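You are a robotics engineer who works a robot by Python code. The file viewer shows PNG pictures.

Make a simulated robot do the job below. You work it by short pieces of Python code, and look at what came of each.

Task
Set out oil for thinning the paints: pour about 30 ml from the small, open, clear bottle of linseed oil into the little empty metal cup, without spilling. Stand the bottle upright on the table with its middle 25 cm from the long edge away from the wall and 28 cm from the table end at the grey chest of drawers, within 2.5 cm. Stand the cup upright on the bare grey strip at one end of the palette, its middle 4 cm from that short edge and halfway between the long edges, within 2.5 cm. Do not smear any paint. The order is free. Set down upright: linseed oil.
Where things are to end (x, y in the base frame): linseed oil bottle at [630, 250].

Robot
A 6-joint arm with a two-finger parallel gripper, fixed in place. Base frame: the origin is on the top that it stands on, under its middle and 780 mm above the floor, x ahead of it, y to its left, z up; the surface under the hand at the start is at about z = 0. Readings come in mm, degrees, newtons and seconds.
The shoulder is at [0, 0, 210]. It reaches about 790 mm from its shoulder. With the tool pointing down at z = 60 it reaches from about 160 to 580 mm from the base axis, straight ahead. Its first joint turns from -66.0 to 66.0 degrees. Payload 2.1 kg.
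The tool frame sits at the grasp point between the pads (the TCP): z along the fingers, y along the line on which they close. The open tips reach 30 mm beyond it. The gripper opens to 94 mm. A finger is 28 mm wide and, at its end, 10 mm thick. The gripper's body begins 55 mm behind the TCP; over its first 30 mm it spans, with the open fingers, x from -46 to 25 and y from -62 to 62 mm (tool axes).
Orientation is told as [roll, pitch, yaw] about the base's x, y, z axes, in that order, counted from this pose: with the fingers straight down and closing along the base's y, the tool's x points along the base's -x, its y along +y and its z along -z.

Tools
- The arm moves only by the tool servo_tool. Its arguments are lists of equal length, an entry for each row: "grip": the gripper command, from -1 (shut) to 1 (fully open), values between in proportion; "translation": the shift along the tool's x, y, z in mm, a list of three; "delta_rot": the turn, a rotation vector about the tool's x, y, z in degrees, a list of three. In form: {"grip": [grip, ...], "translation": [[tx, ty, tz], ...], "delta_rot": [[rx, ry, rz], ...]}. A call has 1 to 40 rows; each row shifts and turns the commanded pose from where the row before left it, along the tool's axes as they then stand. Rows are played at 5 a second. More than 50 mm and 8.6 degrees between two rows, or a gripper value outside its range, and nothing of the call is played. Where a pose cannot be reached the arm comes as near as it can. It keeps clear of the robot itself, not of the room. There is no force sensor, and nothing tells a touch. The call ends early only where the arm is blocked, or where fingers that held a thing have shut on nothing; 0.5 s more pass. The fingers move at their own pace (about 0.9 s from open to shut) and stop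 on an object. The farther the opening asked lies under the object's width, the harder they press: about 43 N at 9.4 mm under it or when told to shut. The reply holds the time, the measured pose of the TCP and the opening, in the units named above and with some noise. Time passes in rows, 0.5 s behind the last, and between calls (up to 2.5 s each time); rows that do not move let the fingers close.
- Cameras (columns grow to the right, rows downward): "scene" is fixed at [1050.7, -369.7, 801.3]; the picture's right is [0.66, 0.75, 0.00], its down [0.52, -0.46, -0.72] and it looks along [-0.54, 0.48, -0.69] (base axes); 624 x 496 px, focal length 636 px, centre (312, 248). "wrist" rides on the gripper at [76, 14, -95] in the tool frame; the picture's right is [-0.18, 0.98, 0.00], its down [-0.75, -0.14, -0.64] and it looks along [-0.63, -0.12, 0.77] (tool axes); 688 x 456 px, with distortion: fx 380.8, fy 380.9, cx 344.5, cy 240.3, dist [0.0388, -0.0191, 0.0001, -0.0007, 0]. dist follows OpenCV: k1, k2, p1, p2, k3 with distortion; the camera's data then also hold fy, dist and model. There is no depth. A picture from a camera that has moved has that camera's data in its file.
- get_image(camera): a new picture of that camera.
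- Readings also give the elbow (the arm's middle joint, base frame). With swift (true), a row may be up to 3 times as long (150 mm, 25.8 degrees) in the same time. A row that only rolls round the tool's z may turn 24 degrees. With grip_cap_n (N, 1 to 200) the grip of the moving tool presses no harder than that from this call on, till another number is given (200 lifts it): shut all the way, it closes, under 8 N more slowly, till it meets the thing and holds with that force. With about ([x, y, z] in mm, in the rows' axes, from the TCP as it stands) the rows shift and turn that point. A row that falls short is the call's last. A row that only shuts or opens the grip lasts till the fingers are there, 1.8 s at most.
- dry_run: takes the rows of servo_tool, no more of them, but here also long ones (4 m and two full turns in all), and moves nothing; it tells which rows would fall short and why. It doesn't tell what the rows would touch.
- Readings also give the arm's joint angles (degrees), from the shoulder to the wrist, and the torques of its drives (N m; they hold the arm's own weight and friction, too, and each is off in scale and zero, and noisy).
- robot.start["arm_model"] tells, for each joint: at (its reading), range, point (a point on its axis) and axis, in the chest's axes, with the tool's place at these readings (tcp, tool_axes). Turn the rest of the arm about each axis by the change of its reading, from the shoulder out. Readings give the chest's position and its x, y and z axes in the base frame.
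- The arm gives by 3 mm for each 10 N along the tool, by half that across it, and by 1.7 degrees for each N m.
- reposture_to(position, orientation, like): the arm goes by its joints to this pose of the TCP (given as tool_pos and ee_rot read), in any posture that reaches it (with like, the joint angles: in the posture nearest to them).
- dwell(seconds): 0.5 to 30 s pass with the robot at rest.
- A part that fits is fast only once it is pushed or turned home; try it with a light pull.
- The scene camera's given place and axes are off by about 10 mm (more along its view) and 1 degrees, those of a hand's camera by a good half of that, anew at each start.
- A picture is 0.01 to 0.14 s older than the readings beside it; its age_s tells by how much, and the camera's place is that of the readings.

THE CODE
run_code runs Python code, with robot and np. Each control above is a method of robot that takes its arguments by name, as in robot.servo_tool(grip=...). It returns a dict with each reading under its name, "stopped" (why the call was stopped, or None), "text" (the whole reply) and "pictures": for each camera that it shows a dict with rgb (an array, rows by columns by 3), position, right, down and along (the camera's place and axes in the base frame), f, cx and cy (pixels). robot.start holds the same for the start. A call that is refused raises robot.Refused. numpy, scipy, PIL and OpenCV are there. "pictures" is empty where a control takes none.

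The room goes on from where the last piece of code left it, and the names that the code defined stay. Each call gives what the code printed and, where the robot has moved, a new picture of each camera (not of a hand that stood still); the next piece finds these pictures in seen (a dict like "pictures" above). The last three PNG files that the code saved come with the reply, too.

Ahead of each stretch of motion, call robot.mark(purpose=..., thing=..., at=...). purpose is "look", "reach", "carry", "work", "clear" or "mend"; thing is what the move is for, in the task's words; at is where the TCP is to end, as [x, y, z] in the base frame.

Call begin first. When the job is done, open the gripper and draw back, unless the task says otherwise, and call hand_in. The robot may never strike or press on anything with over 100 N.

Request:
begin()

```text
The code runs in /workdir/runs/start0.
clock: 0.0
tool_pos: [263.2, 16.3, 278.7]
ee_rot: [0.2, -0.1, 0.0]
finger_gap: 94.0
joint angles: [-3.4, -19.9, 0.0, 83.1, 0.1, 89.9, 3.4]
joint torques: [0.25, -3.64, -0.24, -7.23, -0.1, 0.04, -0.09]
elbow: [-86.0, -4.5, 445.9]
chest position: [-0.1, -0.8, 208.9]
chest axes: [[1.0, -0.0002, 0.0], [0.0002, 1.0, 0.0], [0.0, 0.0, 1.0]]
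at 0 s; pictures: scene, wrist
```

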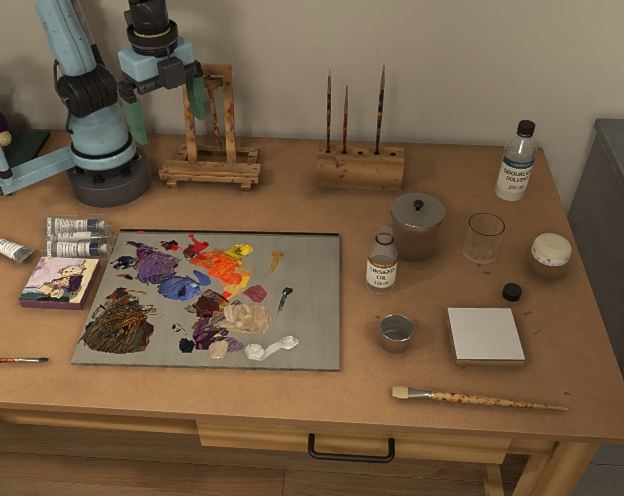

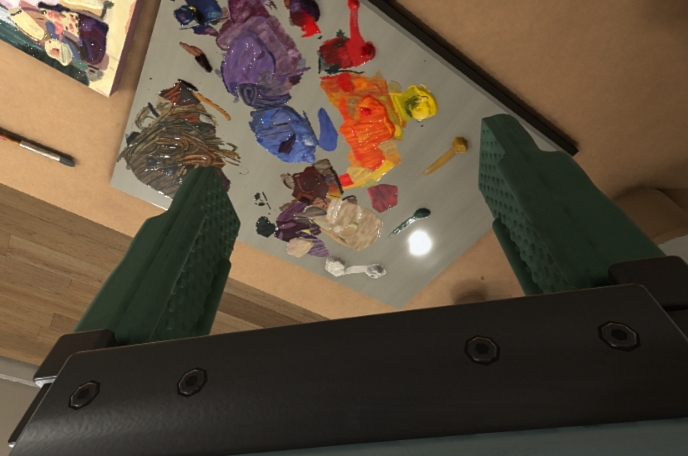

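```python
import cv2, json
from PIL import Image
st=robot.start
print(st.keys())
print(st['arm_model'])
for k,p in st['pictures'].items():
    print(k,{a:b for a,b in p.items() if a!='rgb'})
S=robot.get_image(camera='scene')
print(S.keys())
S=S['pictures']['scene']
def crop(p,x0,y0,x1,y1,s,name):
    im=p['rgb'] if isinstance(p,dict) else p
    c=cv2.resize(np.ascontiguousarray(im[y0:y1,x0:x1]).astype(np.uint8),None,fx=s,fy=s,interpolation=cv2.INTER_CUBIC)
    Image.fromarray(c).save(name)
crop(S,0,0,624,496,2,'a.png')
crop(S,330,180,470,370,6,'b.png')
```

```text
dict_keys(['stopped', 'text', 'clock', 'tool_pos', 'ee_rot', 'finger_gap', 'joint angles', 'joint torques', 'elbow', 'chest position', 'chest axes', 'pictures', 'arm_model'])
{'at': [-3.42, -19.95, 0.0, 83.06, 0.11, 89.91, 3.41], 'range': [[-64.0, 64.0], [-52.0, 84.0], [0.0, 0.0], [28.0, 167.0], [-164.0, 164.0], [-115.0, 115.0], [-172.0, 172.0]], 'point': [[0.0, 0.0, -110.0], [0.0, 0.0, 0.0], [-25.5, -1.5, 70.5], [-85.1, -5.1, 235.0], [162.6, 9.7, 265.2], [262.4, 15.7, 265.2], [262.5, 15.8, 204.2]], 'axis': [[0.0, 0.0, -1.0], [0.0, 0.0, 0.0], [0.0, 0.0, 0.0], [0.0, 0.0, 0.0], [0.9982, 0.0597, 0.0], [-0.0597, 0.9982, 0.0019], [0.0014, 0.002, -1.0]], 'slides': [False, False, False, False, False, False, False], 'tcp': [262.7, 16.1, 69.2], 'tool_axes': [[-1.0, -0.0003, -0.0014], [-0.0003, 1.0, 0.002], [0.0014, 0.002, -1.0]]}
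scene {'position': array([1050.7, -369.7,  801.3]), 'right': array([0.6615, 0.75  , 0.    ]), 'down': array([ 0.5199, -0.4586, -0.7207]), 'along': array([-0.5405,  0.4767, -0.6932]), 'f': 636.4, 'cx': 312.0, 'cy': 248.0, 'age_s': 0.025}
wrist {'position': array([185.2,  30.1, 373.1]), 'right': array([0.1849, 0.9827, 0.003 ]), 'down': array([ 0.7519, -0.1434,  0.6435]), 'along': array([ 0.6328, -0.1168, -0.7654]), 'f': 380.8, 'cx': 344.5, 'cy': 240.3, 'fy': 380.9, 'dist': array([ 0.0388, -0.0191,  0.0001, -0.0007,  0.    ]), 'model': 'radial', 'age_s': 0.019}
dict_keys(['stopped', 'text', 'taken', 'pictures'])
at 0 s; pictures: a.png, b.png
```

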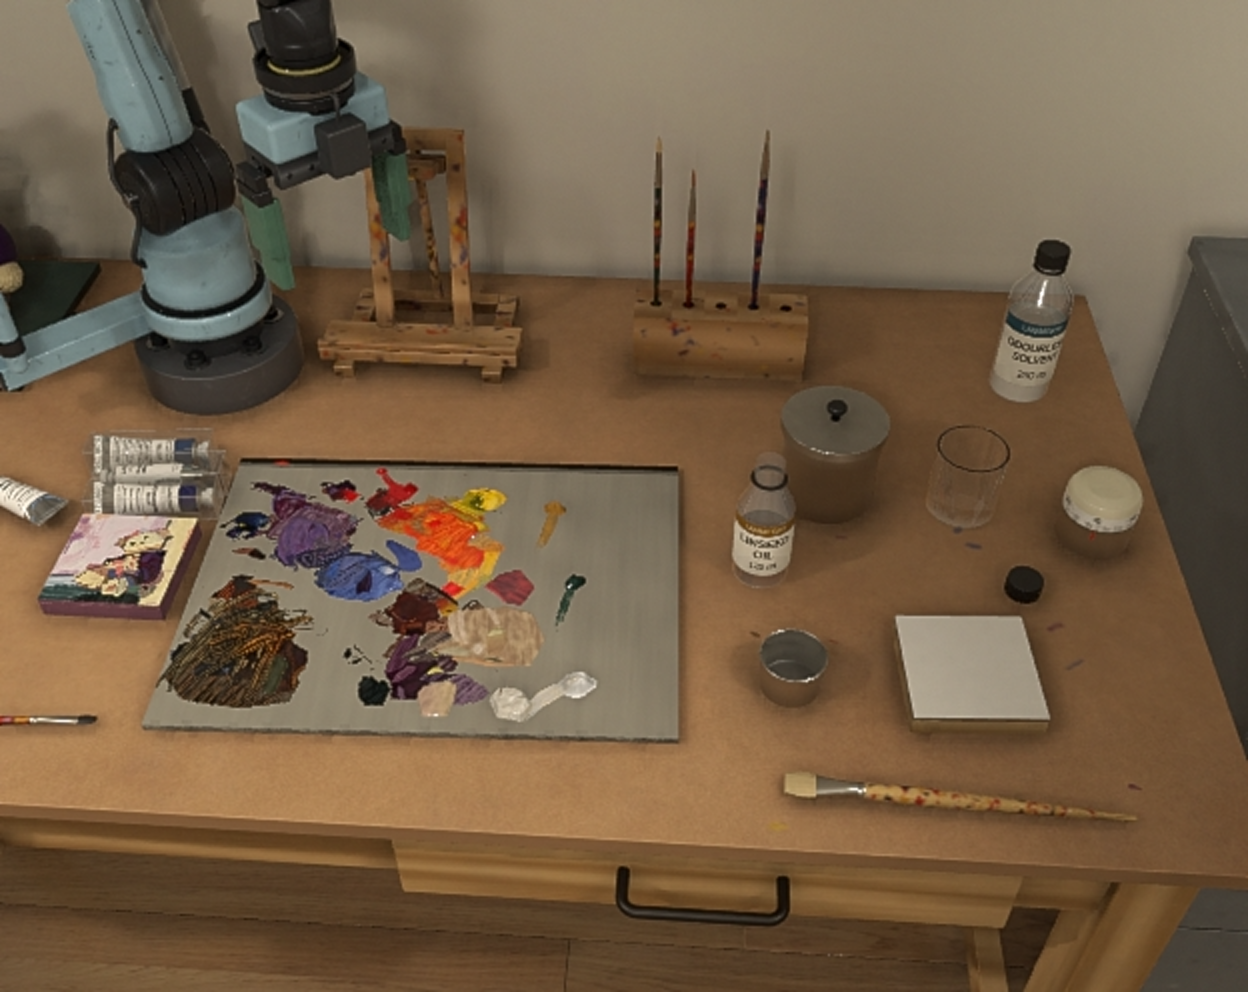

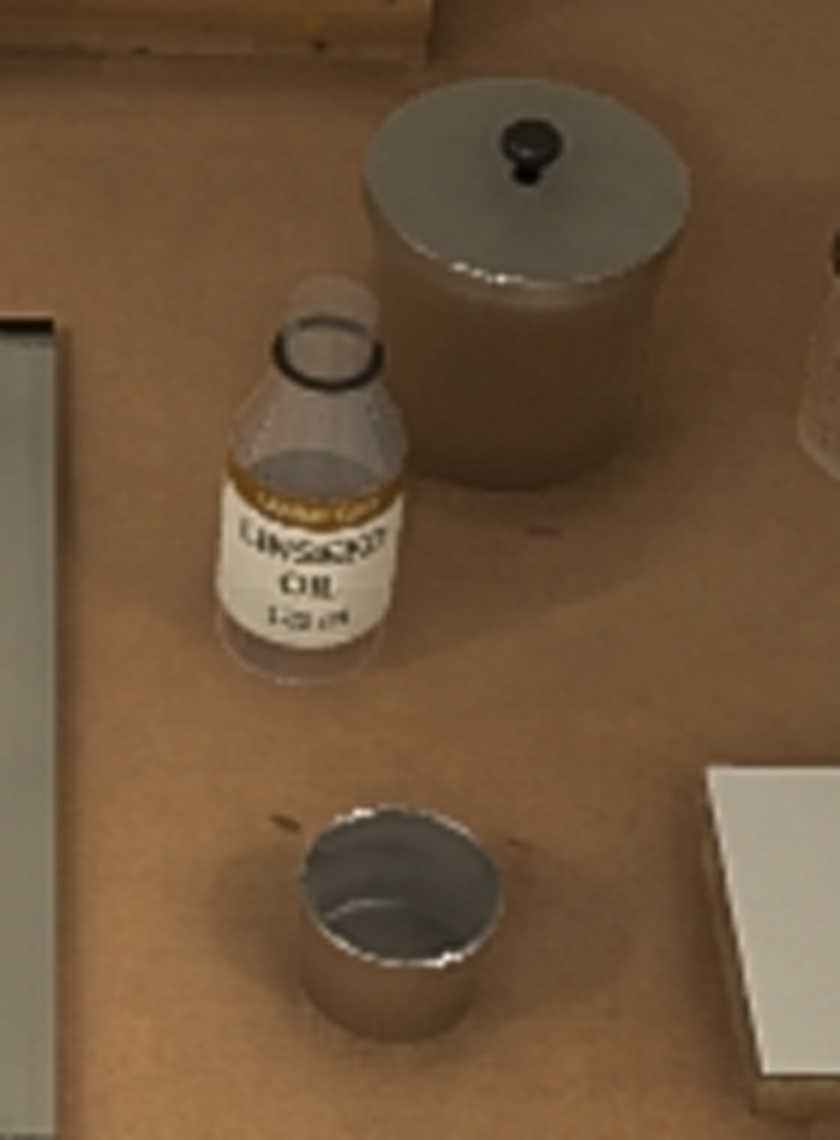

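```python
def avg(cam,n=12):
    ps=[robot.get_image(camera=cam)['pictures'][cam] for i in range(n)]
    p=dict(ps[-1]); p['rgb']=np.mean([q['rgb'].astype(float) for q in ps],0)
    return p
S0=avg('scene',16); W0=avg('wrist',8)
def ray(p,u,v):
    if 'dist' in p:
        K=np.array([[p['f'],0,p['cx']],[0,p['fy'],p['cy']],[0,0,1]])
        x,y=cv2.undistortPoints(np.array([[[u,v]]],float),K,np.array(p['dist']))[0,0]
    else: x,y=(u-p['cx'])/p['f'],(v-p['cy'])/p['f']
    return np.array(p['along'])+x*np.array(p['right'])+y*np.array(p['down'])
def bp(p,u,v,z=0):
    d=ray(p,u,v); o=np.array(p['position']); return o+d*(z-o[2])/d[2]
def proj(p,P):
    P=np.atleast_2d(P)-p['position']
    c=np.stack([P@p['right'],P@p['down'],P@p['along']],1)
    x,y=c[:,0]/c[:,2],c[:,1]/c[:,2]
    if 'dist' in p:
        k1,k2,p1,p2,k3=p['dist']; r2=x*x+y*y; g=1+k1*r2+k2*r2**2+k3*r2**3
        x,y=x*g+2*p1*x*y+p2*(r2+2*x*x),y*g+p1*(r2+2*y*y)+2*p2*x*y
    return np.stack([p['cx']+p['f']*x,p['cy']+p.get('fy',p['f'])*y],1)
np.set_printoptions(precision=2,suppress=True)
for n,(u,v) in dict(pal_bl=(71.5,364),pal_br=(339.5,370),pal_tr=(339,233),pal_tl=(120.5,229.5),tab_fl=(0,402),tab_fr=(623,438),tab_br=(543,147),tab_r=(623,392),tab_bl=(60,130),botl=(380.5,283),cup=(395,341),pot=(414,243),glass=(481,249),cap=(511,295),canv1=(456,365),canv2=(523,366),jar=(546,265),brush1=(392,393),brush2=(568,410),base=(111,185)).items():
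    print(n,bp(S0,u,v))
for n,(u,v) in dict(pal_bl=(110,187),pal_br=(399,310),pal_tr=(578,151)).items():
    print(n,bp(W0,u,v))
print(proj(S0,[[630,250,0],[0,0,0],[263.2,16.3,278.7]]))
crop(S0,355,215,410,300,12,'a.png')
crop(S0,365,300,425,360,14,'b.png')
crop(W0,0,0,688,456,2,'c.png')
```

```text
pal_bl [ 374.61 -263.12    0.  ]
pal_br [653.36  36.26   0.  ]
pal_tr [428.95 245.7    0.  ]
pal_tl [151.16 -54.61   0.  ]
tab_fl [ 368.18 -371.52    0.  ]
tab_fr [995.99 253.35   0.  ]
tab_br [520.63 767.86   0.  ]
tab_r [957.5  322.27   0.  ]
tab_bl [-236.43    9.42    0.  ]
botl [568.82 212.23   0.  ]
cup [671.13 139.57   0.  ]
pot [539.57 330.17   0.  ]
glass [630.6  409.46  -0.  ]
cap [733.74 357.45   0.  ]
canv1 [764.19 175.78   0.  ]
canv2 [832.86 250.86   0.  ]
jar [731.98 462.83   0.  ]
brush1 [733.99  66.26   0.  ]
brush2 [920.85 235.08   0.  ]
base [18.7  -2.18  0.  ]
pal_bl [ 366.73 -272.39    0.  ]
pal_br [644.23  28.62   0.  ]
pal_tr [418.49 239.45   0.  ]
[[422.06 292.02]
 [107.43 180.27]
 [160.46 110.62]]
at 0 s; pictures: a.png, b.png, c.png
```

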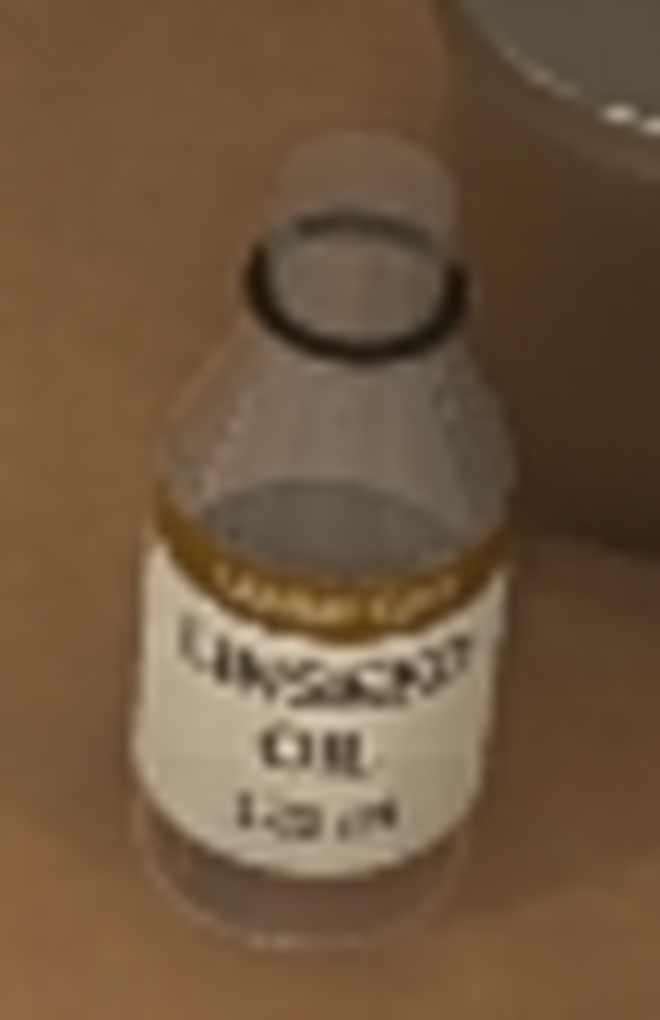

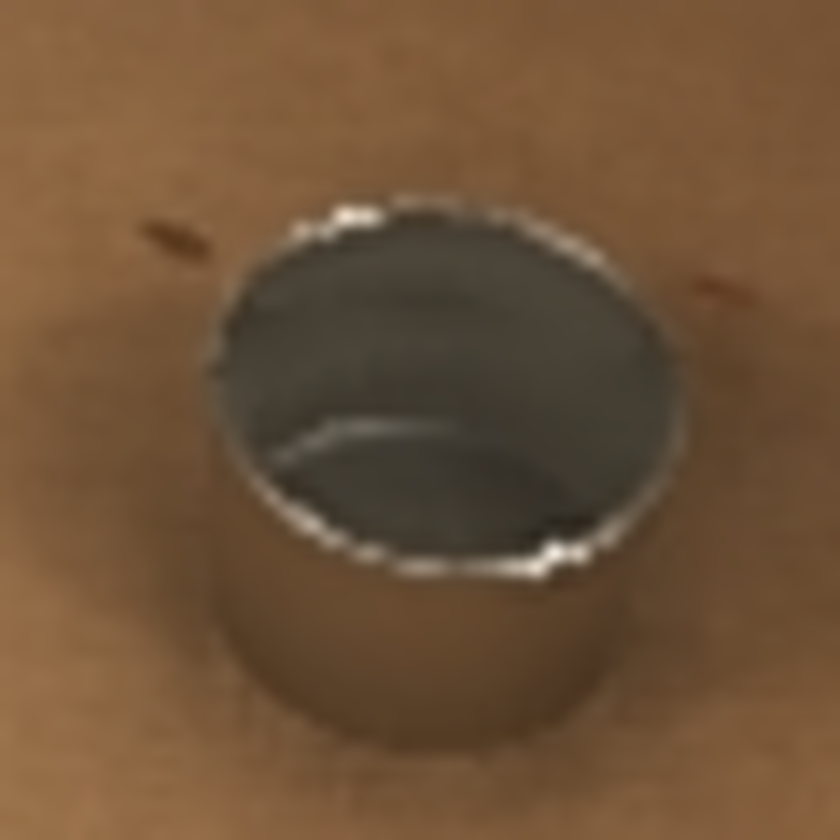

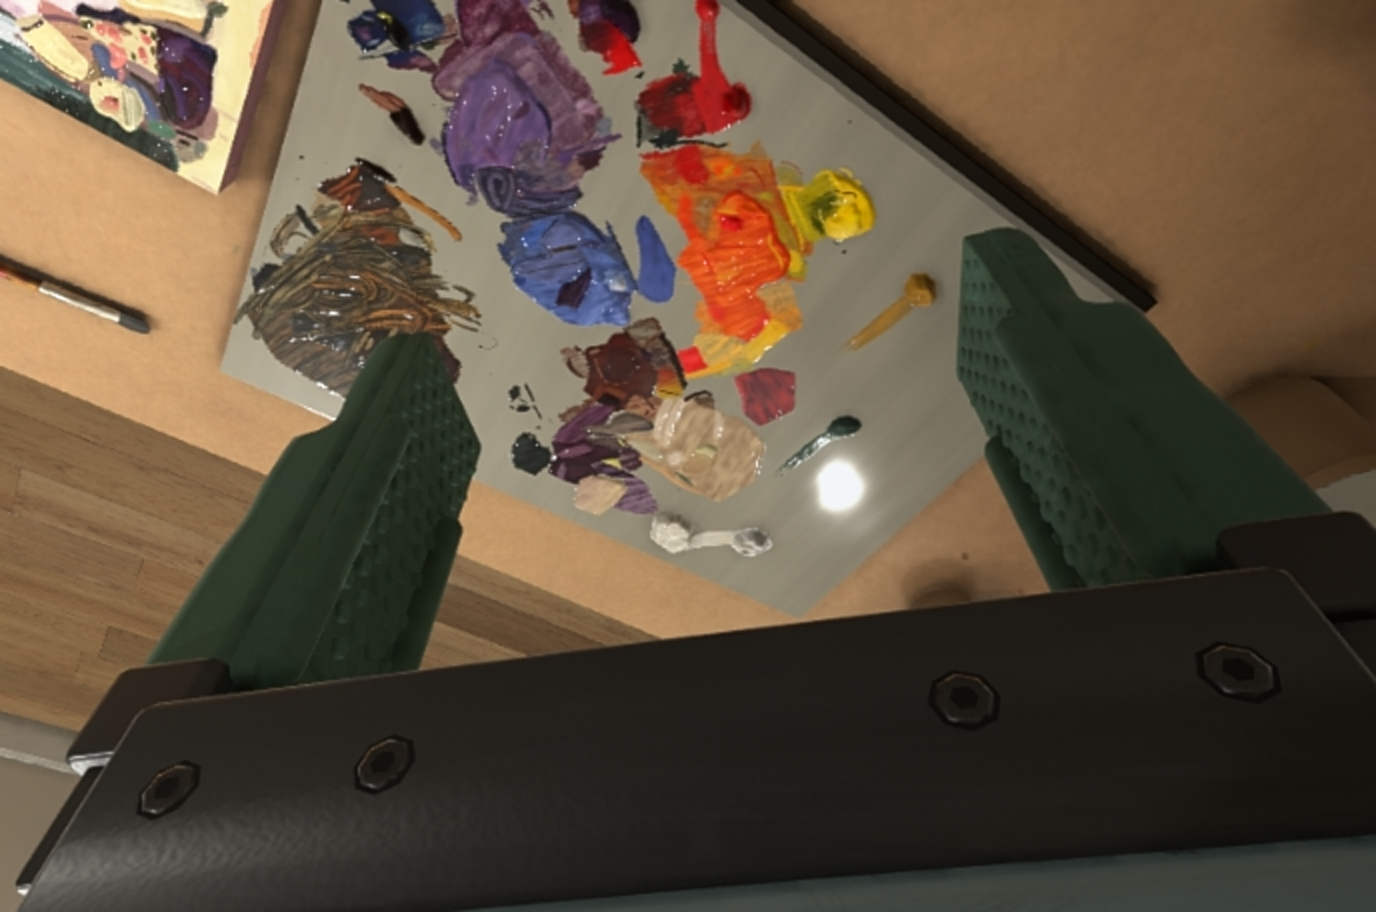

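```python
def rect(p,x0,x1,y0,y1,z,res=1.0):
    xs=np.arange(x0,x1,res); ys=np.arange(y1,y0,-res)
    X,Y=np.meshgrid(xs,ys); P=np.stack([X.ravel(),Y.ravel(),np.full(X.size,z)],1)
    uv=proj(p,P).astype(np.float32)
    return cv2.remap(p['rgb'].astype(np.float32),uv[:,0].reshape(X.shape),uv[:,1].reshape(X.shape),cv2.INTER_CUBIC).clip(0,255).astype(np.uint8)
A=rect(S0,130,780,-300,400,4); B=rect(W0,130,780,-300,400,4)
Image.fromarray(np.hstack([A,B])).save('a.png')
crop(S0,50,0,230,215,6,'b.png')
crop(S0,260,220,360,380,7,'c.png')
print(st['text'])
```

```text
clock: 0.0
tool_pos: [263.2, 16.3, 278.7]
ee_rot: [0.2, -0.1, 0.0]
finger_gap: 94.0
joint angles: [-3.4, -19.9, 0.0, 83.1, 0.1, 89.9, 3.4]
joint torques: [0.25, -3.64, -0.24, -7.23, -0.1, 0.04, -0.09]
elbow: [-86.0, -4.5, 445.9]
chest position: [-0.1, -0.8, 208.9]
chest axes: [[1.0, -0.0002, 0.0], [0.0002, 1.0, 0.0], [0.0, 0.0, 1.0]]
at 0 s; pictures: a.png, b.png, c.png
```

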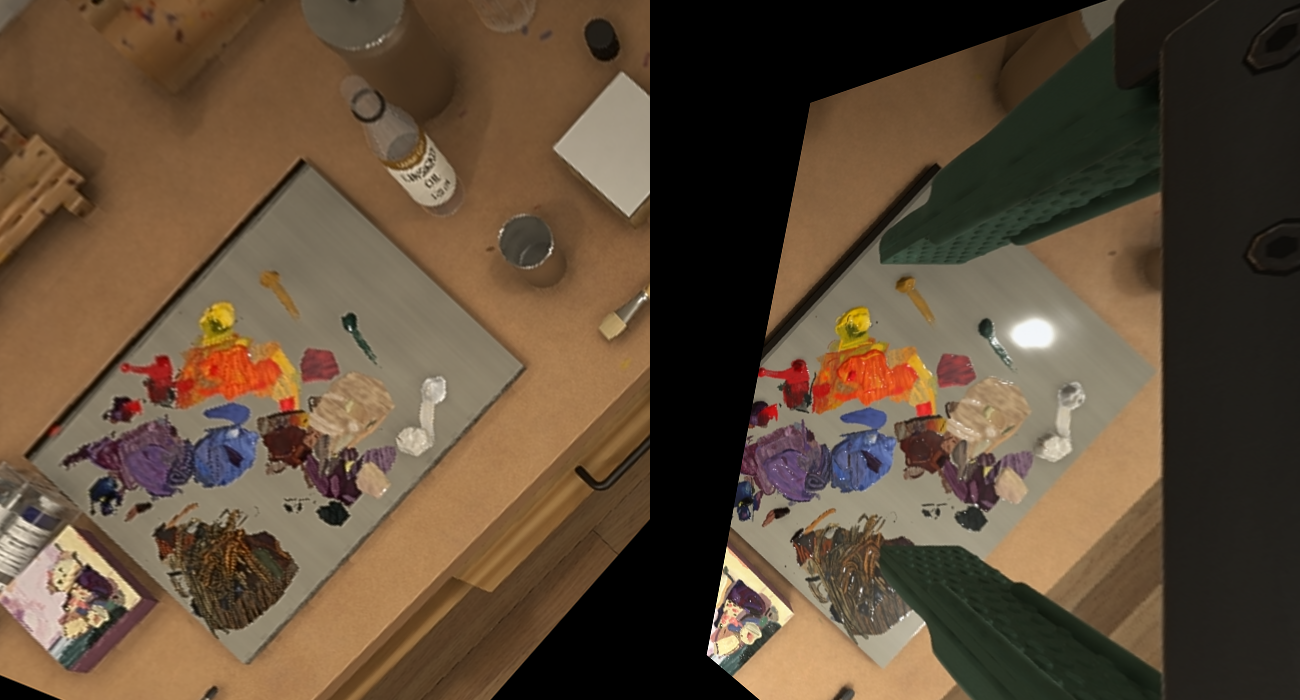

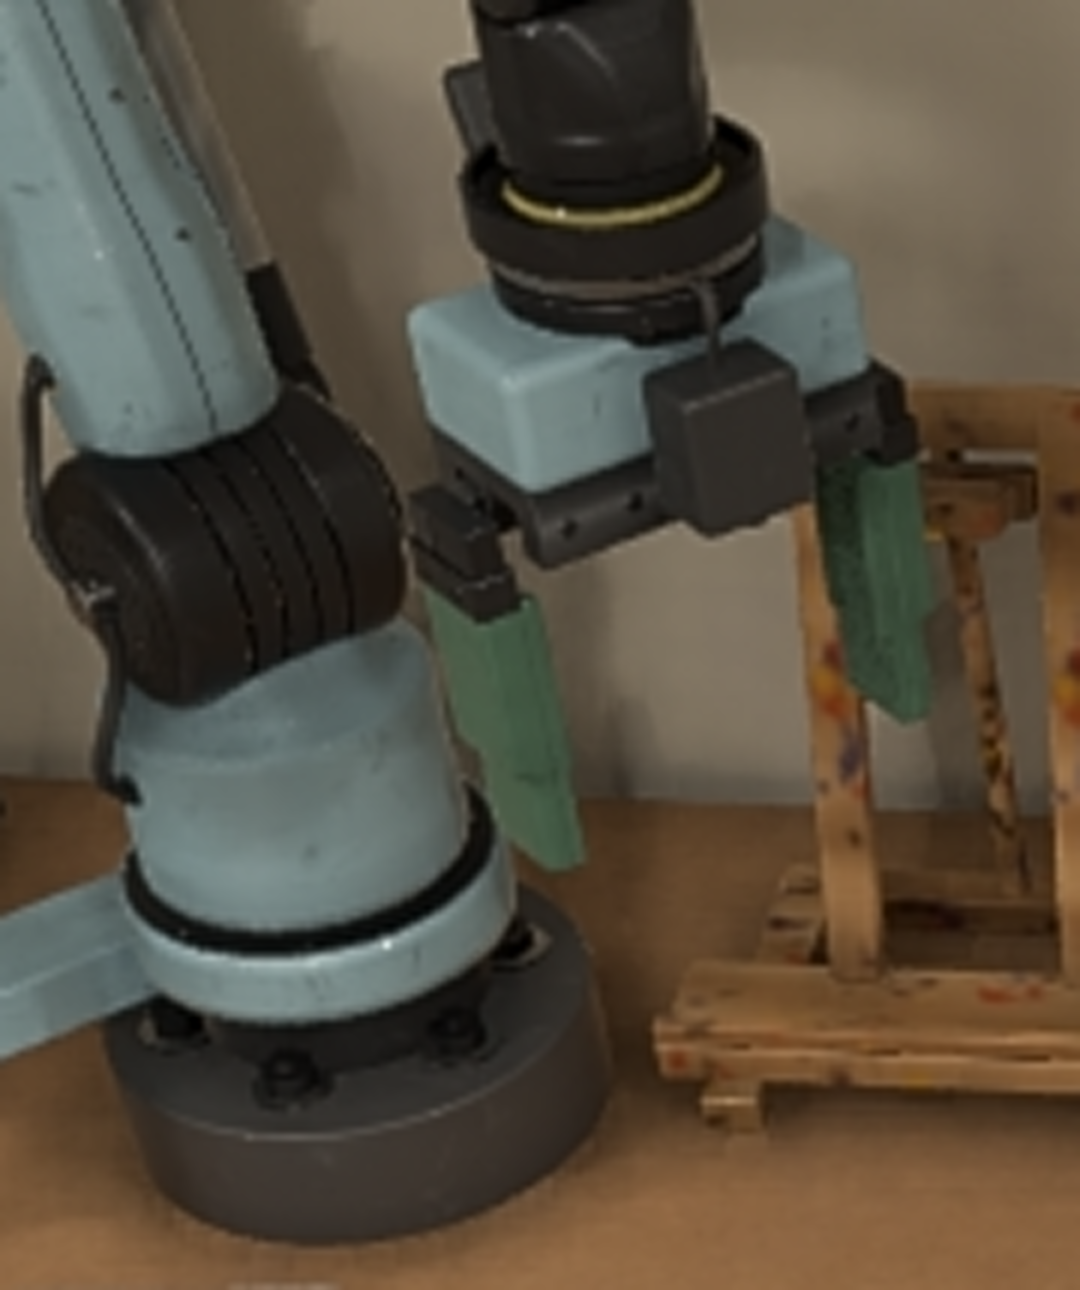

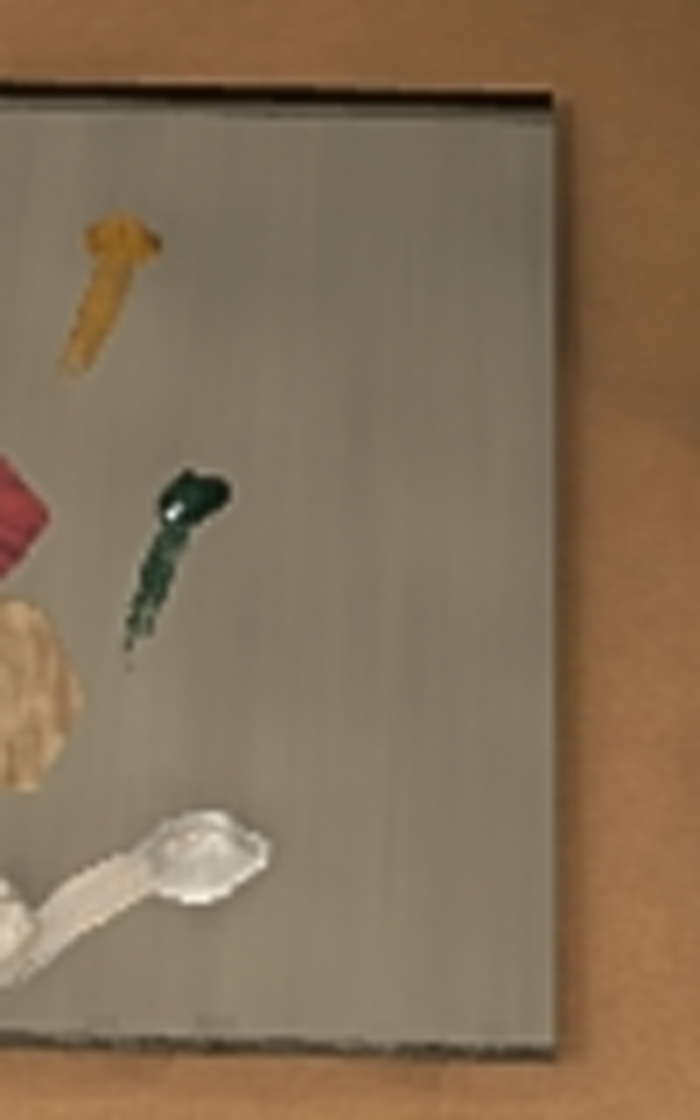

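```python
from scipy.spatial.transform import Rotation as Rot, Slerp
from scipy.optimize import least_squares, brentq
R0=np.diag([-1.,1,-1])
def Rof(r): return Rot.from_euler('xyz',r['ee_rot'],degrees=True).as_matrix()@R0
def circ(c,r,z=None,n=90):
    t=np.linspace(0,2*np.pi,n); return np.stack([c[0]+r*np.cos(t),c[1]+r*np.sin(t),np.full(n,c[2] if z is None else z)],1)
def over(p,curves,x0,y0,x1,y1,s,name,gain=1.0):
    c=cv2.resize(np.ascontiguousarray(p['rgb'][y0:y1,x0:x1]).astype(np.float32),None,fx=s,fy=s,interpolation=cv2.INTER_CUBIC)
    c=(c*gain).clip(0,255).astype(np.uint8)
    for P in curves:
        uv=(proj(p,P)-[x0,y0]+0.5)*s-0.5
        if len(uv)==1: cv2.circle(c,tuple(int(a) for a in uv[0]),3,(0,255,255),1)
        else: cv2.polylines(c,[np.round(uv*16).astype(np.int32)],False,(0,255,255),1,cv2.LINE_AA,4)
    Image.fromarray(c).save(name)
def fingers(pos,R,gap):
    out=[]
    for s in(1,-1):
        y=s*gap/2
        out.append(np.array([[14,y,-45],[14,y,30],[-14,y,30],[-14,y,-45]])@R.T+pos)
        out.append(np.array([[0,y,0],[0,y,30],[0,y+10*s,30]])@R.T+pos)
    return out
p0=np.array(st['tool_pos']);Rs=Rof(st)
over(S0,fingers(p0,Rs,94)+[circ([0,0,0],76),circ([0,0,45],76)],50,40,230,215,6,'a.png',1.4)
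over(W0,fingers(p0,Rs,94),0,90,688,456,2,'b.png',1.8)
print(Rs.T@(W0['position']-p0), [Rs.T@W0[k] for k in('right','down','along')])
```

```text
[ 77.84  14.13 -94.49] [array([-0.18,  0.98,  0.  ]), array([-0.75, -0.14, -0.64]), array([-0.63, -0.12,  0.77])]
at 0 s; pictures: a.png, b.png
```

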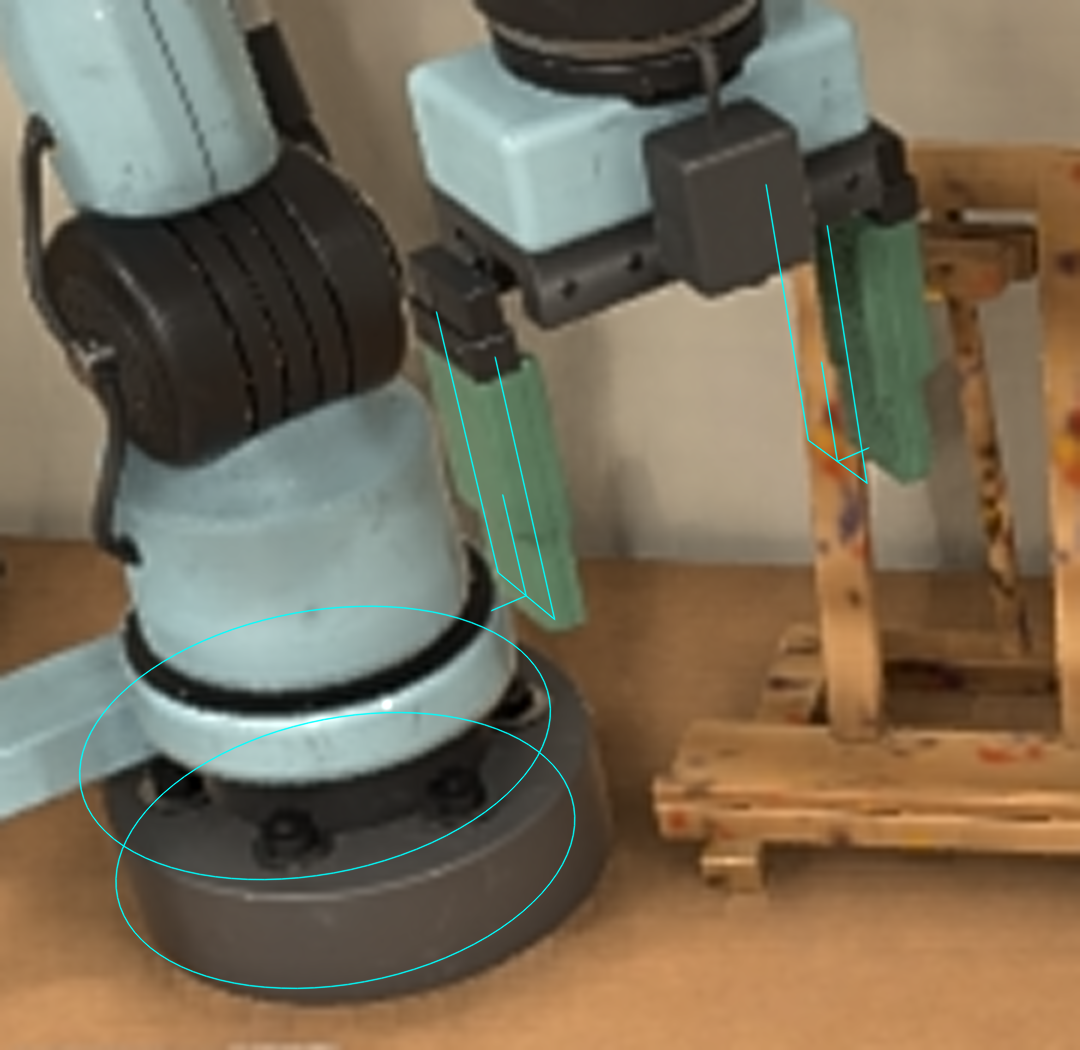

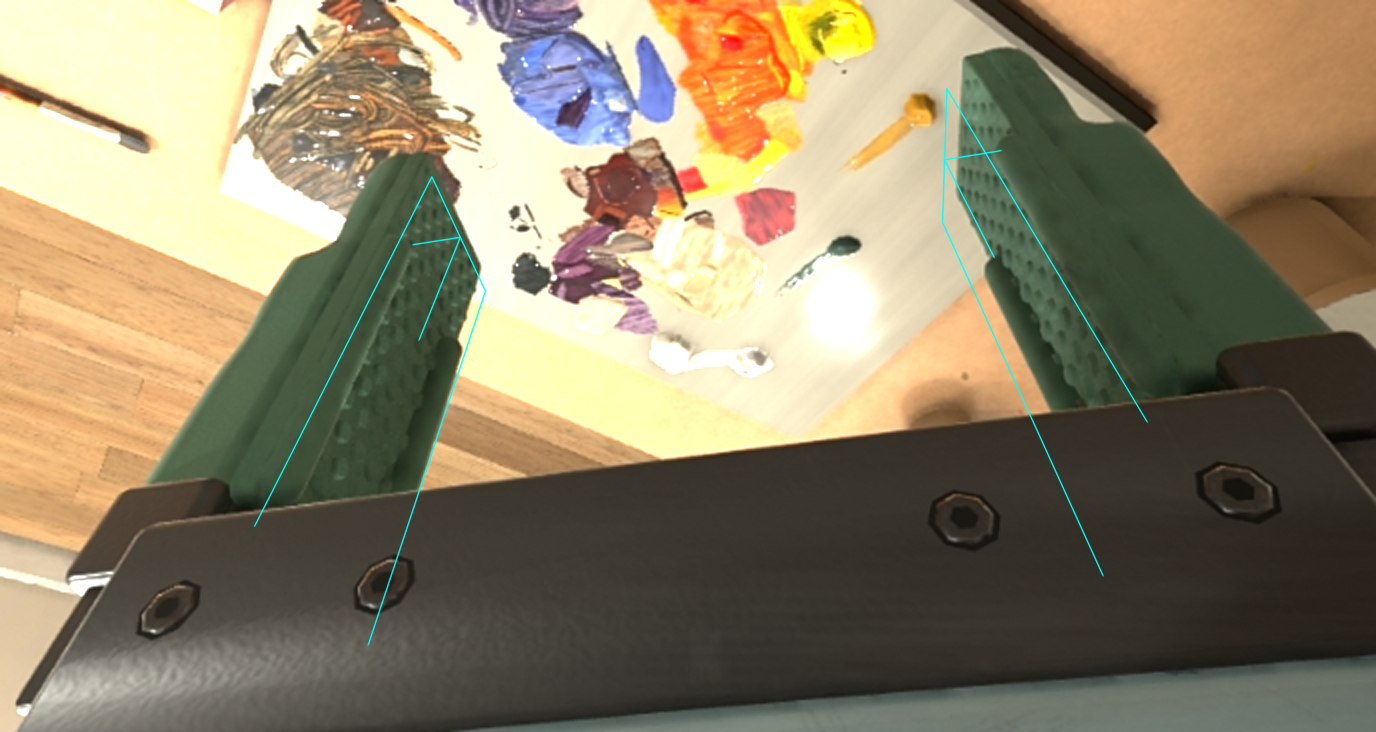

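```python
def px(c,x0,y0,s): return (np.array(c,float)+0.5)/s-0.5+[x0,y0]
def corr(p,d):
    q=dict(p); M=np.stack([p['right'],p['down'],p['along']],1)
    U,_,Vt=np.linalg.svd(M); M=U@Vt
    q['position']=np.array(p['position'])+M@d[:3]
    M=M@Rot.from_rotvec(d[3:6],degrees=True).as_matrix()
    q['right'],q['down'],q['along']=M.T
    return q
def match(pa,pb,pts,z,h=18,sr=22,th=0.8):
    out=[]
    for x,y in pts:
        ub=proj(pb,[[x+i*h,y+j*h,z] for i in(-1,1) for j in(-1,1)])
        if ub.min()<0 or ub[:,0].max()>pb['rgb'].shape[1] or ub[:,1].max()>pb['rgb'].shape[0] or (np.array([x,y,z])-pb['position'])@pb['along']<50: continue
        a=rect(pa,x-h,x+h,y-h,y+h,z,0.5).astype(np.float32); b=rect(pb,x-h-sr,x+h+sr,y-h-sr,y+h+sr,z,0.5).astype(np.float32)
        a=cv2.GaussianBlur(a,(0,0),1.5);b=cv2.GaussianBlur(b,(0,0),2.2)
        m=cv2.matchTemplate(b,a,cv2.TM_CCOEFF_NORMED); _,mx,_,(j,i)=cv2.minMaxLoc(m)
        dx=j*0.5-sr; dy=-(i*0.5-sr)
        print((x,y),round(mx,2),dx,dy)
        if mx>th: out.append((proj(pa,[x,y,z])[0],proj(pb,[x+dx,y+dy,z])[0]))
    return out
feat=[(130+u,400-v) for u,v in[(283,298),(360,340),(320,365),(290,400),(228,415),(425,415),(375,478),(298,505),(140,510),(180,517),(150,372),(215,322),(275,430),(375,395),(275,352),(195,395),(230,480)]]
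M0=match(S0,W0,feat,4)
views=[(W0,M0)]
fin_w=[([14,-47,30],px((432,153),0,90,2)),([-14,-47,30],px((481,268),0,90,2)),([14,47,30],px((964,58),0,90,2)),([-14,47,30],px((958,195),0,90,2))]
fin_s=[(p0+Rs@[-14,-47,30],px((585,621),50,40,6)),(p0+Rs@[-14,47,30],px((902,485),50,40,6))]
base_top=[px(c,50,40,6) for c in[(125,848),(170,880),(250,897),(330,896),(430,872),(520,830),(580,775),(593,725),(570,680)]]
base_bot=[px(c,50,40,6) for c in[(165,950),(230,992),(320,1005),(420,992),(510,955),(580,895),(610,835)]]
def res(x):
    s=corr(S0,x[:6]); zp=x[12]; r=[]
    r+=list(x[:3]/[8,8,14])+list(x[3:6]/0.8)+list(x[6:9]/4)+list(x[9:12]/0.5)+[(zp-5)/2]
    for W,M in views:
        w=corr(W,x[6:12])
        for a,b in M: r+=list((bp(s,*a,zp)-bp(w,*b,zp))[:2]/1.2)
    w=corr(W0,x[6:12])
    for P,u in fin_w: r+=list((proj(w,p0+Rs@P)[0]-u)/4)
    for P,u in fin_s: r+=list((proj(s,P)[0]-u)/0.9)
    for u in base_top: r.append((np.linalg.norm(bp(s,*u,x[14])[:2])-x[13])/1.5)
    for u in base_bot: r.append((np.linalg.norm(bp(s,*u,0)[:2])-x[13])/1.5)
    return np.array(r)
sol=least_squares(res,np.r_[np.zeros(12),5,80,45],loss='soft_l1'); X=sol.x
print(X); print(sol.fun)
Sc=corr(S0,X[:6])
# cup
rim=[px(c,365,300,14) for c in[(210,370),(235,285),(310,232),(355,215),(430,203),(510,217),(580,252),(650,315),(682,400),(665,475),(610,535),(560,556),(500,568),(420,566),(365,553),(305,522),(255,478),(222,425)]]
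bot=[px(c,365,300,14) for c in[(220,620),(265,690),(340,738),(430,753),(520,735),(590,680),(625,615)]]
def rc(x): return [np.linalg.norm(bp(Sc,*u,x[2])[:2]-x[:2])-x[3] for u in rim]+[np.linalg.norm(bp(Sc,*u,0.5)[:2]-x[:2])-x[4] for u in bot]
s=least_squares(rc,[660,130,38,26,24]);cup=s.x;print('cup',cup,s.fun)
bb=[px(c,355,215,12) for c in[(140,840),(165,895),(220,932),(290,947),(370,935),(430,897),(462,840)]]
ring=[px(c,355,215,12) for c in[(257,285),(275,322),(315,345),(360,352),(410,342),(445,318),(458,290),(410,235),(350,220),(300,231)]]
top=[px(c,355,215,12) for c in[(278,190),(300,152),(365,130),(425,150),(457,195)]]
def rb(x): return [np.linalg.norm(bp(Sc,*u,1.5)[:2]-x[:2])-x[2] for u in bb]+[np.linalg.norm(bp(Sc,*u,x[3])[:2]-x[:2])-x[4] for u in ring]+[np.linalg.norm(bp(Sc,*u,x[5])[:2]-x[:2])-x[6] for u in top]
s=least_squares(rb,[560,205,22,90,13,108,11]);bot0=s.x;print('bottle',bot0,s.fun)
```

```text
(413, 102) 0.98 -14.0 -5.5
(490, 60) 0.55 -16.0 -6.0
(450, 35) 0.96 -14.0 -5.5
(420, 0) 0.98 -13.0 -5.0
(358, -15) 0.94 -12.5 -5.0
(555, -15) 0.79 -13.5 -7.0
(505, -78) 0.91 -12.0 -5.5
(428, -105) 0.94 -12.0 -5.0
(270, -110) 0.96 -12.5 -5.0
(310, -117) 0.97 -12.0 -5.0
(280, 28) 0.97 -14.5 -4.5
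(345, 78) 0.89 -13.5 -5.0
(405, -30) 0.98 -13.0 -5.0
(505, 5) 0.82 -12.5 -6.0
(405, 48) 0.98 -14.0 -5.0
(325, 5) 0.98 -14.0 -5.0
(360, -80) 0.98 -12.0 -5.0
[-5.21  6.76  8.43  0.49 -0.27 -0.01 -2.27  4.08  3.45 -0.02  0.39  0.21
  5.36 78.53 42.82]
[-0.65  0.85  0.6   0.61 -0.34 -0.01 -0.57  1.02  0.86 -0.04  0.79  0.43
  0.18  0.08  0.12  0.62  0.23  0.02 -0.08 -0.46  0.02 -0.07  0.29  0.01
 -0.12 -0.35 -0.11 -0.46 -0.13  0.6  -0.26 -0.28 -0.04  0.21 -0.04 -0.37
  0.61  0.47 -0.12  0.53  0.07 -0.43 -0.05 -0.12 -0.25  0.61  0.36 -0.44
 -0.1  -0.52  0.31  0.32 -0.06 -0.32  0.    0.18  0.72 -0.04 -0.32 -1.03
  0.03  1.46  1.04 -0.56 -1.06  0.22  0.54  0.46 -0.28 -1.15 -0.15]
cup [661.22 132.22  36.05  25.55  22.71] [-0.03  0.4  -0.28 -0.16  0.4   0.14 -0.4  -0.18  0.09  0.25  0.49  0.11
 -0.09 -0.1   0.01 -0.19 -0.27 -0.21  0.04  0.21  0.41  0.01 -0.35 -0.71
  0.39]
bottle [559.28 203.27  22.74 106.19  12.98 123.32  11.52] [ 0.1   0.81  0.66  0.02 -0.8  -1.01  0.22 -0.07  0.12  0.04 -0.13 -0.31
  0.05  0.66 -0.04  0.04 -0.39 -0.2  -0.72  0.29  0.08  0.56]
at 0 s; pictures: none, as the robot has not moved
```

```python
Bc=np.array([559.3,203.3]);Cc=cup[:2].copy()
over(Sc,[circ(Bc,22.7,1.5),circ(Bc,22.7,78),circ(Bc,21.7,42),circ(Bc,13,106),circ(Bc,11.5,123.3)],355,215,410,300,12,'a.png',1.5)
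lid=[px(c,330,180,6) for c in[(363,175),(400,112),(520,77),(640,117),(690,195),(650,255),(530,284),(420,250)]]
pb=[px(c,330,180,6) for c in[(440,480),(510,489),(590,470),(635,430)]]
s=least_squares(lambda x:[np.linalg.norm(bp(Sc,*u,x[2])[:2]-x[:2])-x[3] for u in lid]+[np.linalg.norm(bp(Sc,*u,0.5)[:2]-x[:2])-x[3]+3 for u in pb],[530,320,80,45]);pot=s.x;print('pot',pot)
for n,(u,v) in dict(pal_bl=(71.5,363),pal_br=(339,369),pal_tr=(338.5,233),pal_tl=(120.5,229.5)).items(): print(n,bp(Sc,u,v,5.4))
for n,(u,v) in dict(tab_fl=(0,402),tab_fr=(623,438),tab_br=(543,147),tab_r=(623,392),glass=(481,249),canv1=(456,365),brush1=(392,393)).items(): print(n,bp(Sc,u,v))
print('canvas',bp(Sc,447.5,307.5,18),bp(Sc,456.5,358.5,18))
def Rz(a): return Rot.from_euler('z',a,degrees=True).as_matrix()
def Ry(a): return Rot.from_euler('y',a,degrees=True).as_matrix()
def Rx(a): return Rot.from_euler('x',a,degrees=True).as_matrix()
def Rh(psi,phi,top=True):
    z=np.array([np.cos(np.radians(phi)),0,-np.sin(np.radians(phi))]); y=np.array([0,-1. if top else 1,0])
    return Rz(psi)@np.stack([np.cross(y,z),y,z],1)
Lf=np.hypot(348.1,30.2); off=np.degrees(np.arctan2(30.2,348.1))
def ik(p,R,sg=1):
    w=p-196*R[:,2]; az=np.degrees(np.arctan2(w[1],w[0])); r=np.hypot(w[0],w[1]); h=w[2]-210; d=np.hypot(r,h)
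    c=(250**2+d*d-Lf**2)/(500*d)
    if abs(c)>1: return None
    e=np.arctan2(h,r)+np.arccos(c); el=250*np.array([np.cos(e),np.sin(e)])
    fa=np.degrees(np.arctan2(h-el[1],r-el[0]))-off
    F=Rz(az)@Ry(-fa)
    M=F.T@R@(Ry(-90)@R0).T
    a,b,c=Rot.from_matrix(M).as_euler('XYX',degrees=True)
    wr=lambda t:(t+180)%360-180
    if sg<0: a,b,c=wr(a+180),-b,wr(c+180)
    return np.array([-az,90-np.degrees(e),0,90-fa-6.94,a,b,c])
print(ik(p0,Rs))
for top in(True,False):
  for psi in(-10,20,35,45,55):
    print(top,psi,ik(np.r_[Bc,55],Rh(psi,20 if top else 35,top)),ik(np.array([630,250,55.]),Rh(psi,20 if top else 35,top)))
```

```text
pot [529.41 318.39  83.99  46.14]
pal_bl [ 369.82 -266.3     5.4 ]
pal_br [644.61  29.4    5.4 ]
pal_tr [421.88 235.68   5.4 ]
pal_tl [147.27 -61.01   5.4 ]
tab_fl [ 361.14 -374.2     0.  ]
tab_fr [983.14 246.4    0.  ]
tab_br [507.02 762.13   0.  ]
tab_r [944.74 314.96   0.  ]
glass [619.04 403.16   0.  ]
canv1 [753.36 170.    -0.  ]
brush1 [723.83  61.22   0.  ]
canvas [678.55 235.45  18.  ] [752.92 167.45  18.  ]
[ -3.4  -19.84   0.    83.17   0.19  89.78   3.4 ]
True -10 [ -31.91   51.34    0.    132.34 -116.06   44.32  -38.58] [ -32.15   67.9     0.    119.41 -102.3    40.2   -56.86]
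True 20 [-19.96  45.92   0.   136.56 179.94  33.5    0.04] [ -22.26   60.04    0.    125.54 -174.46   22.56   -4.34]
True 35 [-13.45  47.31   0.   135.49 144.51  36.49  22.13] [-16.77  61.38   0.   124.5  138.66  26.43  31.8 ]
True 45 [ -9.66  49.72   0.   133.61 124.57  41.3   33.83] [-13.48  64.22   0.   122.28 116.17  33.19  47.73]
True 55 [ -6.59  53.27   0.   130.83 108.27  47.74  42.78] [-10.71  68.83   0.   118.69  99.84  41.76  58.45]
False -10 [-29.95  47.6    0.   125.2  -89.56  31.74 115.14] [-30.49  66.28   0.   112.2  -69.62  34.57  91.81]
False 20 [ -19.97   42.49    0.    128.52  179.85   10.46 -179.87] [-22.15  58.66   0.   117.62 -75.48   1.82  76.71]
False 35 [ -14.57   43.8     0.    127.68  114.61   18.33 -127.82] [-17.58  59.95   0.   116.71  79.75  14.43 -89.63]
False 45 [ -11.39   46.08    0.    126.2    96.04   27.13 -117.65] [-14.8   62.7    0.   114.76  74.28  25.34 -91.16]
False 55 [  -8.73   49.42    0.    123.98   83.98   36.52 -113.46] [-12.42  67.19   0.   111.55  68.67  36.51 -91.88]
at 0 s; pictures: a.png
```

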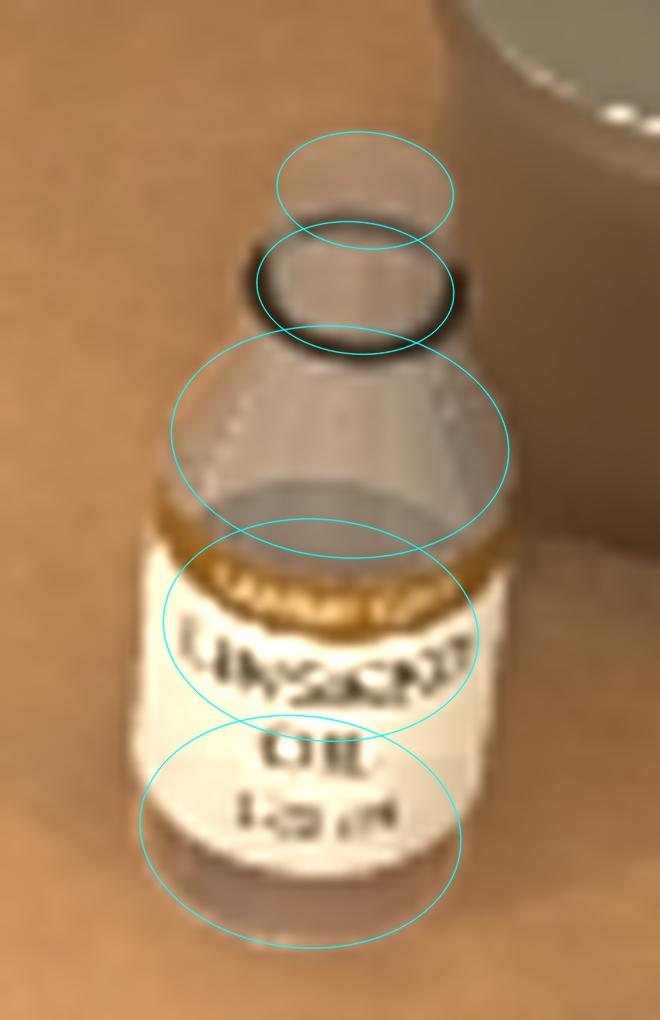

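```python
import itertools
def box(xs,ys,zs,n=4):
    return np.array(list(itertools.product(np.linspace(*xs,n),np.linspace(*ys,n),np.linspace(*zs,n))))
def hand(g):
    P={}
    P['fing']=np.vstack([box((-14,14),(s*g/2,s*(g/2+10)),(8,30)) for s in(1,-1)]+[box((-15,15),(s*g/2,s*(g/2+15)),(-55,8)) for s in(1,-1)])
    P['body']=np.vstack([box((-25,25),(-60,60),(-102,-55),8),box((-46,-25),(-18,18),(-100,-55))])
    P['cam']=box((52,108),(-15,43),(-130,-78))
    t=np.linspace(0,2*np.pi,12); P['wr']=np.vstack([np.stack([43*np.cos(t),43*np.sin(t),0*t+z],1) for z in(-110,-150,-196)])
    return P
def tiltR(al,t): return Rz(al)@Ry(t)@Rz(-al)
def pourpose(al,t,spin,lip,phi,hg,H=123.3,rl=11.5):
    T=tiltR(al,t); d=np.array([np.cos(np.radians(al)),np.sin(np.radians(al)),0])
    R=T@Rh(al+90-spin,phi)
    return lip-T@(np.array([0,0,H-hg])+rl*d),R
for phi in(15,25):
  for al in(-45,-60,-75,-90):
    for spin in(10,20,30,45,60):
        d=np.array([np.cos(np.radians(al)),np.sin(np.radians(al))])
        o=[]
        for t in(70,84):
            p,R=pourpose(al,t,spin,np.r_[Cc-8*d,70],phi,60)
            o.append({k:int((v@R.T+p)[:,2].min()) for k,v in hand(47).items() if k in('fing','body')})
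        j=ik(p,R)
        print(phi,al,spin,o,None if j is None else j.round())
```

```text
15 -45 10 [{'fing': 16, 'body': 9}, {'fing': 34, 'body': 25}] [ -2.  65.   0. 123. 103.  58. 136.]
15 -45 20 [{'fing': 14, 'body': 21}, {'fing': 32, 'body': 37}] [ -3.  61.   0. 120.  92.  51. 148.]
15 -45 30 [{'fing': 12, 'body': 34}, {'fing': 30, 'body': 50}] [ -4.  59.   0. 116.  77.  46. 164.]
15 -45 45 [{'fing': 12, 'body': 55}, {'fing': 28, 'body': 69}] [  -7.   60.    0.  108.   51.   47. -167.]
15 -45 60 [{'fing': 15, 'body': 76}, {'fing': 30, 'body': 89}] [  -9.   67.    0.   98.   29.   59. -143.]
15 -60 10 [{'fing': 16, 'body': 9}, {'fing': 34, 'body': 25}] [ -7.  61.   0. 127. 124.  46. 124.]
15 -60 20 [{'fing': 14, 'body': 21}, {'fing': 32, 'body': 37}] [ -8.  58.   0. 123. 111.  36. 139.]
15 -60 30 [{'fing': 12, 'body': 34}, {'fing': 30, 'body': 50}] [ -9.  56.   0. 118.  89.  30. 163.]
15 -60 45 [{'fing': 12, 'body': 55}, {'fing': 28, 'body': 69}] [ -10.   58.    0.  110.   48.   33. -152.]
15 -60 60 [{'fing': 15, 'body': 76}, {'fing': 30, 'body': 89}] [ -12.   66.    0.   99.   24.   51. -125.]
15 -75 10 [{'fing': 16, 'body': 9}, {'fing': 34, 'body': 25}] [-13.  60.   0. 127. 152.  36. 107.]
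15 -75 20 [{'fing': 14, 'body': 21}, {'fing': 32, 'body': 37}] [-13.  57.   0. 123. 141.  23. 120.]
15 -75 30 [{'fing': 12, 'body': 34}, {'fing': 30, 'body': 50}] [-14.  56.   0. 118. 106.  14. 158.]
15 -75 45 [{'fing': 12, 'body': 55}, {'fing': 28, 'body': 69}] [ -14.   59.    0.  109.   30.   23. -123.]
15 -75 60 [{'fing': 15, 'body': 76}, {'fing': 30, 'body': 89}] [ -15.   69.    0.   97.   14.   47. -103.]
15 -90 10 [{'fing': 16, 'body': 9}, {'fing': 34, 'body': 25}] [ -18.   63.    0.  125. -172.   31.   81.]
15 -90 20 [{'fing': 14, 'body': 21}, {'fing': 32, 'body': 37}] [ -18.   60.    0.  121. -166.   18.   77.]
15 -90 30 [{'fing': 12, 'body': 34}, {'fing': 30, 'body': 50}] [ -18.   59.    0.  116. -122.    4.   36.]
15 -90 45 [{'fing': 12, 'body': 55}, {'fing': 28, 'body': 69}] [-18.  63.   0. 107.  -5.  22. -77.]
15 -90 60 [{'fing': 15, 'body': 76}, {'fing': 30, 'body': 89}] [-17.  77.   0.  92.   2.  50. -80.]
25 -45 10 [{'fing': 16, 'body': 13}, {'fing': 35, 'body': 26}] [ -0.  72.   0. 117.  92.  66. 146.]
25 -45 20 [{'fing': 14, 'body': 25}, {'fing': 32, 'body': 36}] [ -1.  69.   0. 115.  82.  61. 158.]
25 -45 30 [{'fing': 13, 'body': 38}, {'fing': 29, 'body': 47}] [ -2.  67.   0. 111.  70.  59. 172.]
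25 -45 45 [{'fing': 14, 'body': 59}, {'fing': 27, 'body': 65}] [  -5.   70.    0.  103.   51.   62. -165.]
25 -45 60 [{'fing': 16, 'body': 78}, {'fing': 29, 'body': 83}] [  -7.   87.    0.   86.   34.   79. -140.]
25 -60 10 [{'fing': 16, 'body': 13}, {'fing': 35, 'body': 26}] [ -4.  66.   0. 123. 108.  52. 137.]
25 -60 20 [{'fing': 14, 'body': 25}, {'fing': 32, 'body': 36}] [ -5.  63.   0. 119.  96.  46. 152.]
25 -60 30 [{'fing': 13, 'body': 38}, {'fing': 29, 'body': 47}] [ -6.  61.   0. 115.  79.  42. 172.]
25 -60 45 [{'fing': 14, 'body': 59}, {'fing': 27, 'body': 65}] [  -7.   64.    0.  107.   52.   46. -156.]
25 -60 60 [{'fing': 16, 'body': 78}, {'fing': 29, 'body': 83}] [  -9.   75.    0.   94.   33.   63. -130.]
25 -75 10 [{'fing': 16, 'body': 13}, {'fing': 35, 'body': 26}] [ -9.  63.   0. 125. 130.  40. 124.]
25 -75 20 [{'fing': 14, 'body': 25}, {'fing': 32, 'body': 36}] [-10.  60.   0. 121. 116.  31. 142.]
25 -75 30 [{'fing': 13, 'body': 38}, {'fing': 29, 'body': 47}] [-10.  59.   0. 117.  90.  26. 171.]
25 -75 45 [{'fing': 14, 'body': 59}, {'fing': 27, 'body': 65}] [ -11.   62.    0.  108.   48.   33. -141.]
25 -75 60 [{'fing': 16, 'body': 78}, {'fing': 29, 'body': 83}] [ -11.   73.    0.   96.   27.   53. -114.]
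25 -90 10 [{'fing': 16, 'body': 13}, {'fing': 35, 'body': 26}] [-14.  63.   0. 125. 161.  31. 103.]
25 -90 20 [{'fing': 14, 'body': 25}, {'fing': 32, 'body': 36}] [-15.  60.   0. 121. 151.  19. 117.]
25 -90 30 [{'fing': 13, 'body': 38}, {'fing': 29, 'body': 47}] [-15.  60.   0. 116. 107.  10. 165.]
25 -90 45 [{'fing': 14, 'body': 59}, {'fing': 27, 'body': 65}] [ -14.   63.    0.  107.   29.   22. -112.]
25 -90 60 [{'fing': 16, 'body': 78}, {'fing': 29, 'body': 83}] [-14.  75.   0.  94.  17.  48. -93.]
at 0 s; pictures: none, as the robot has not moved
```

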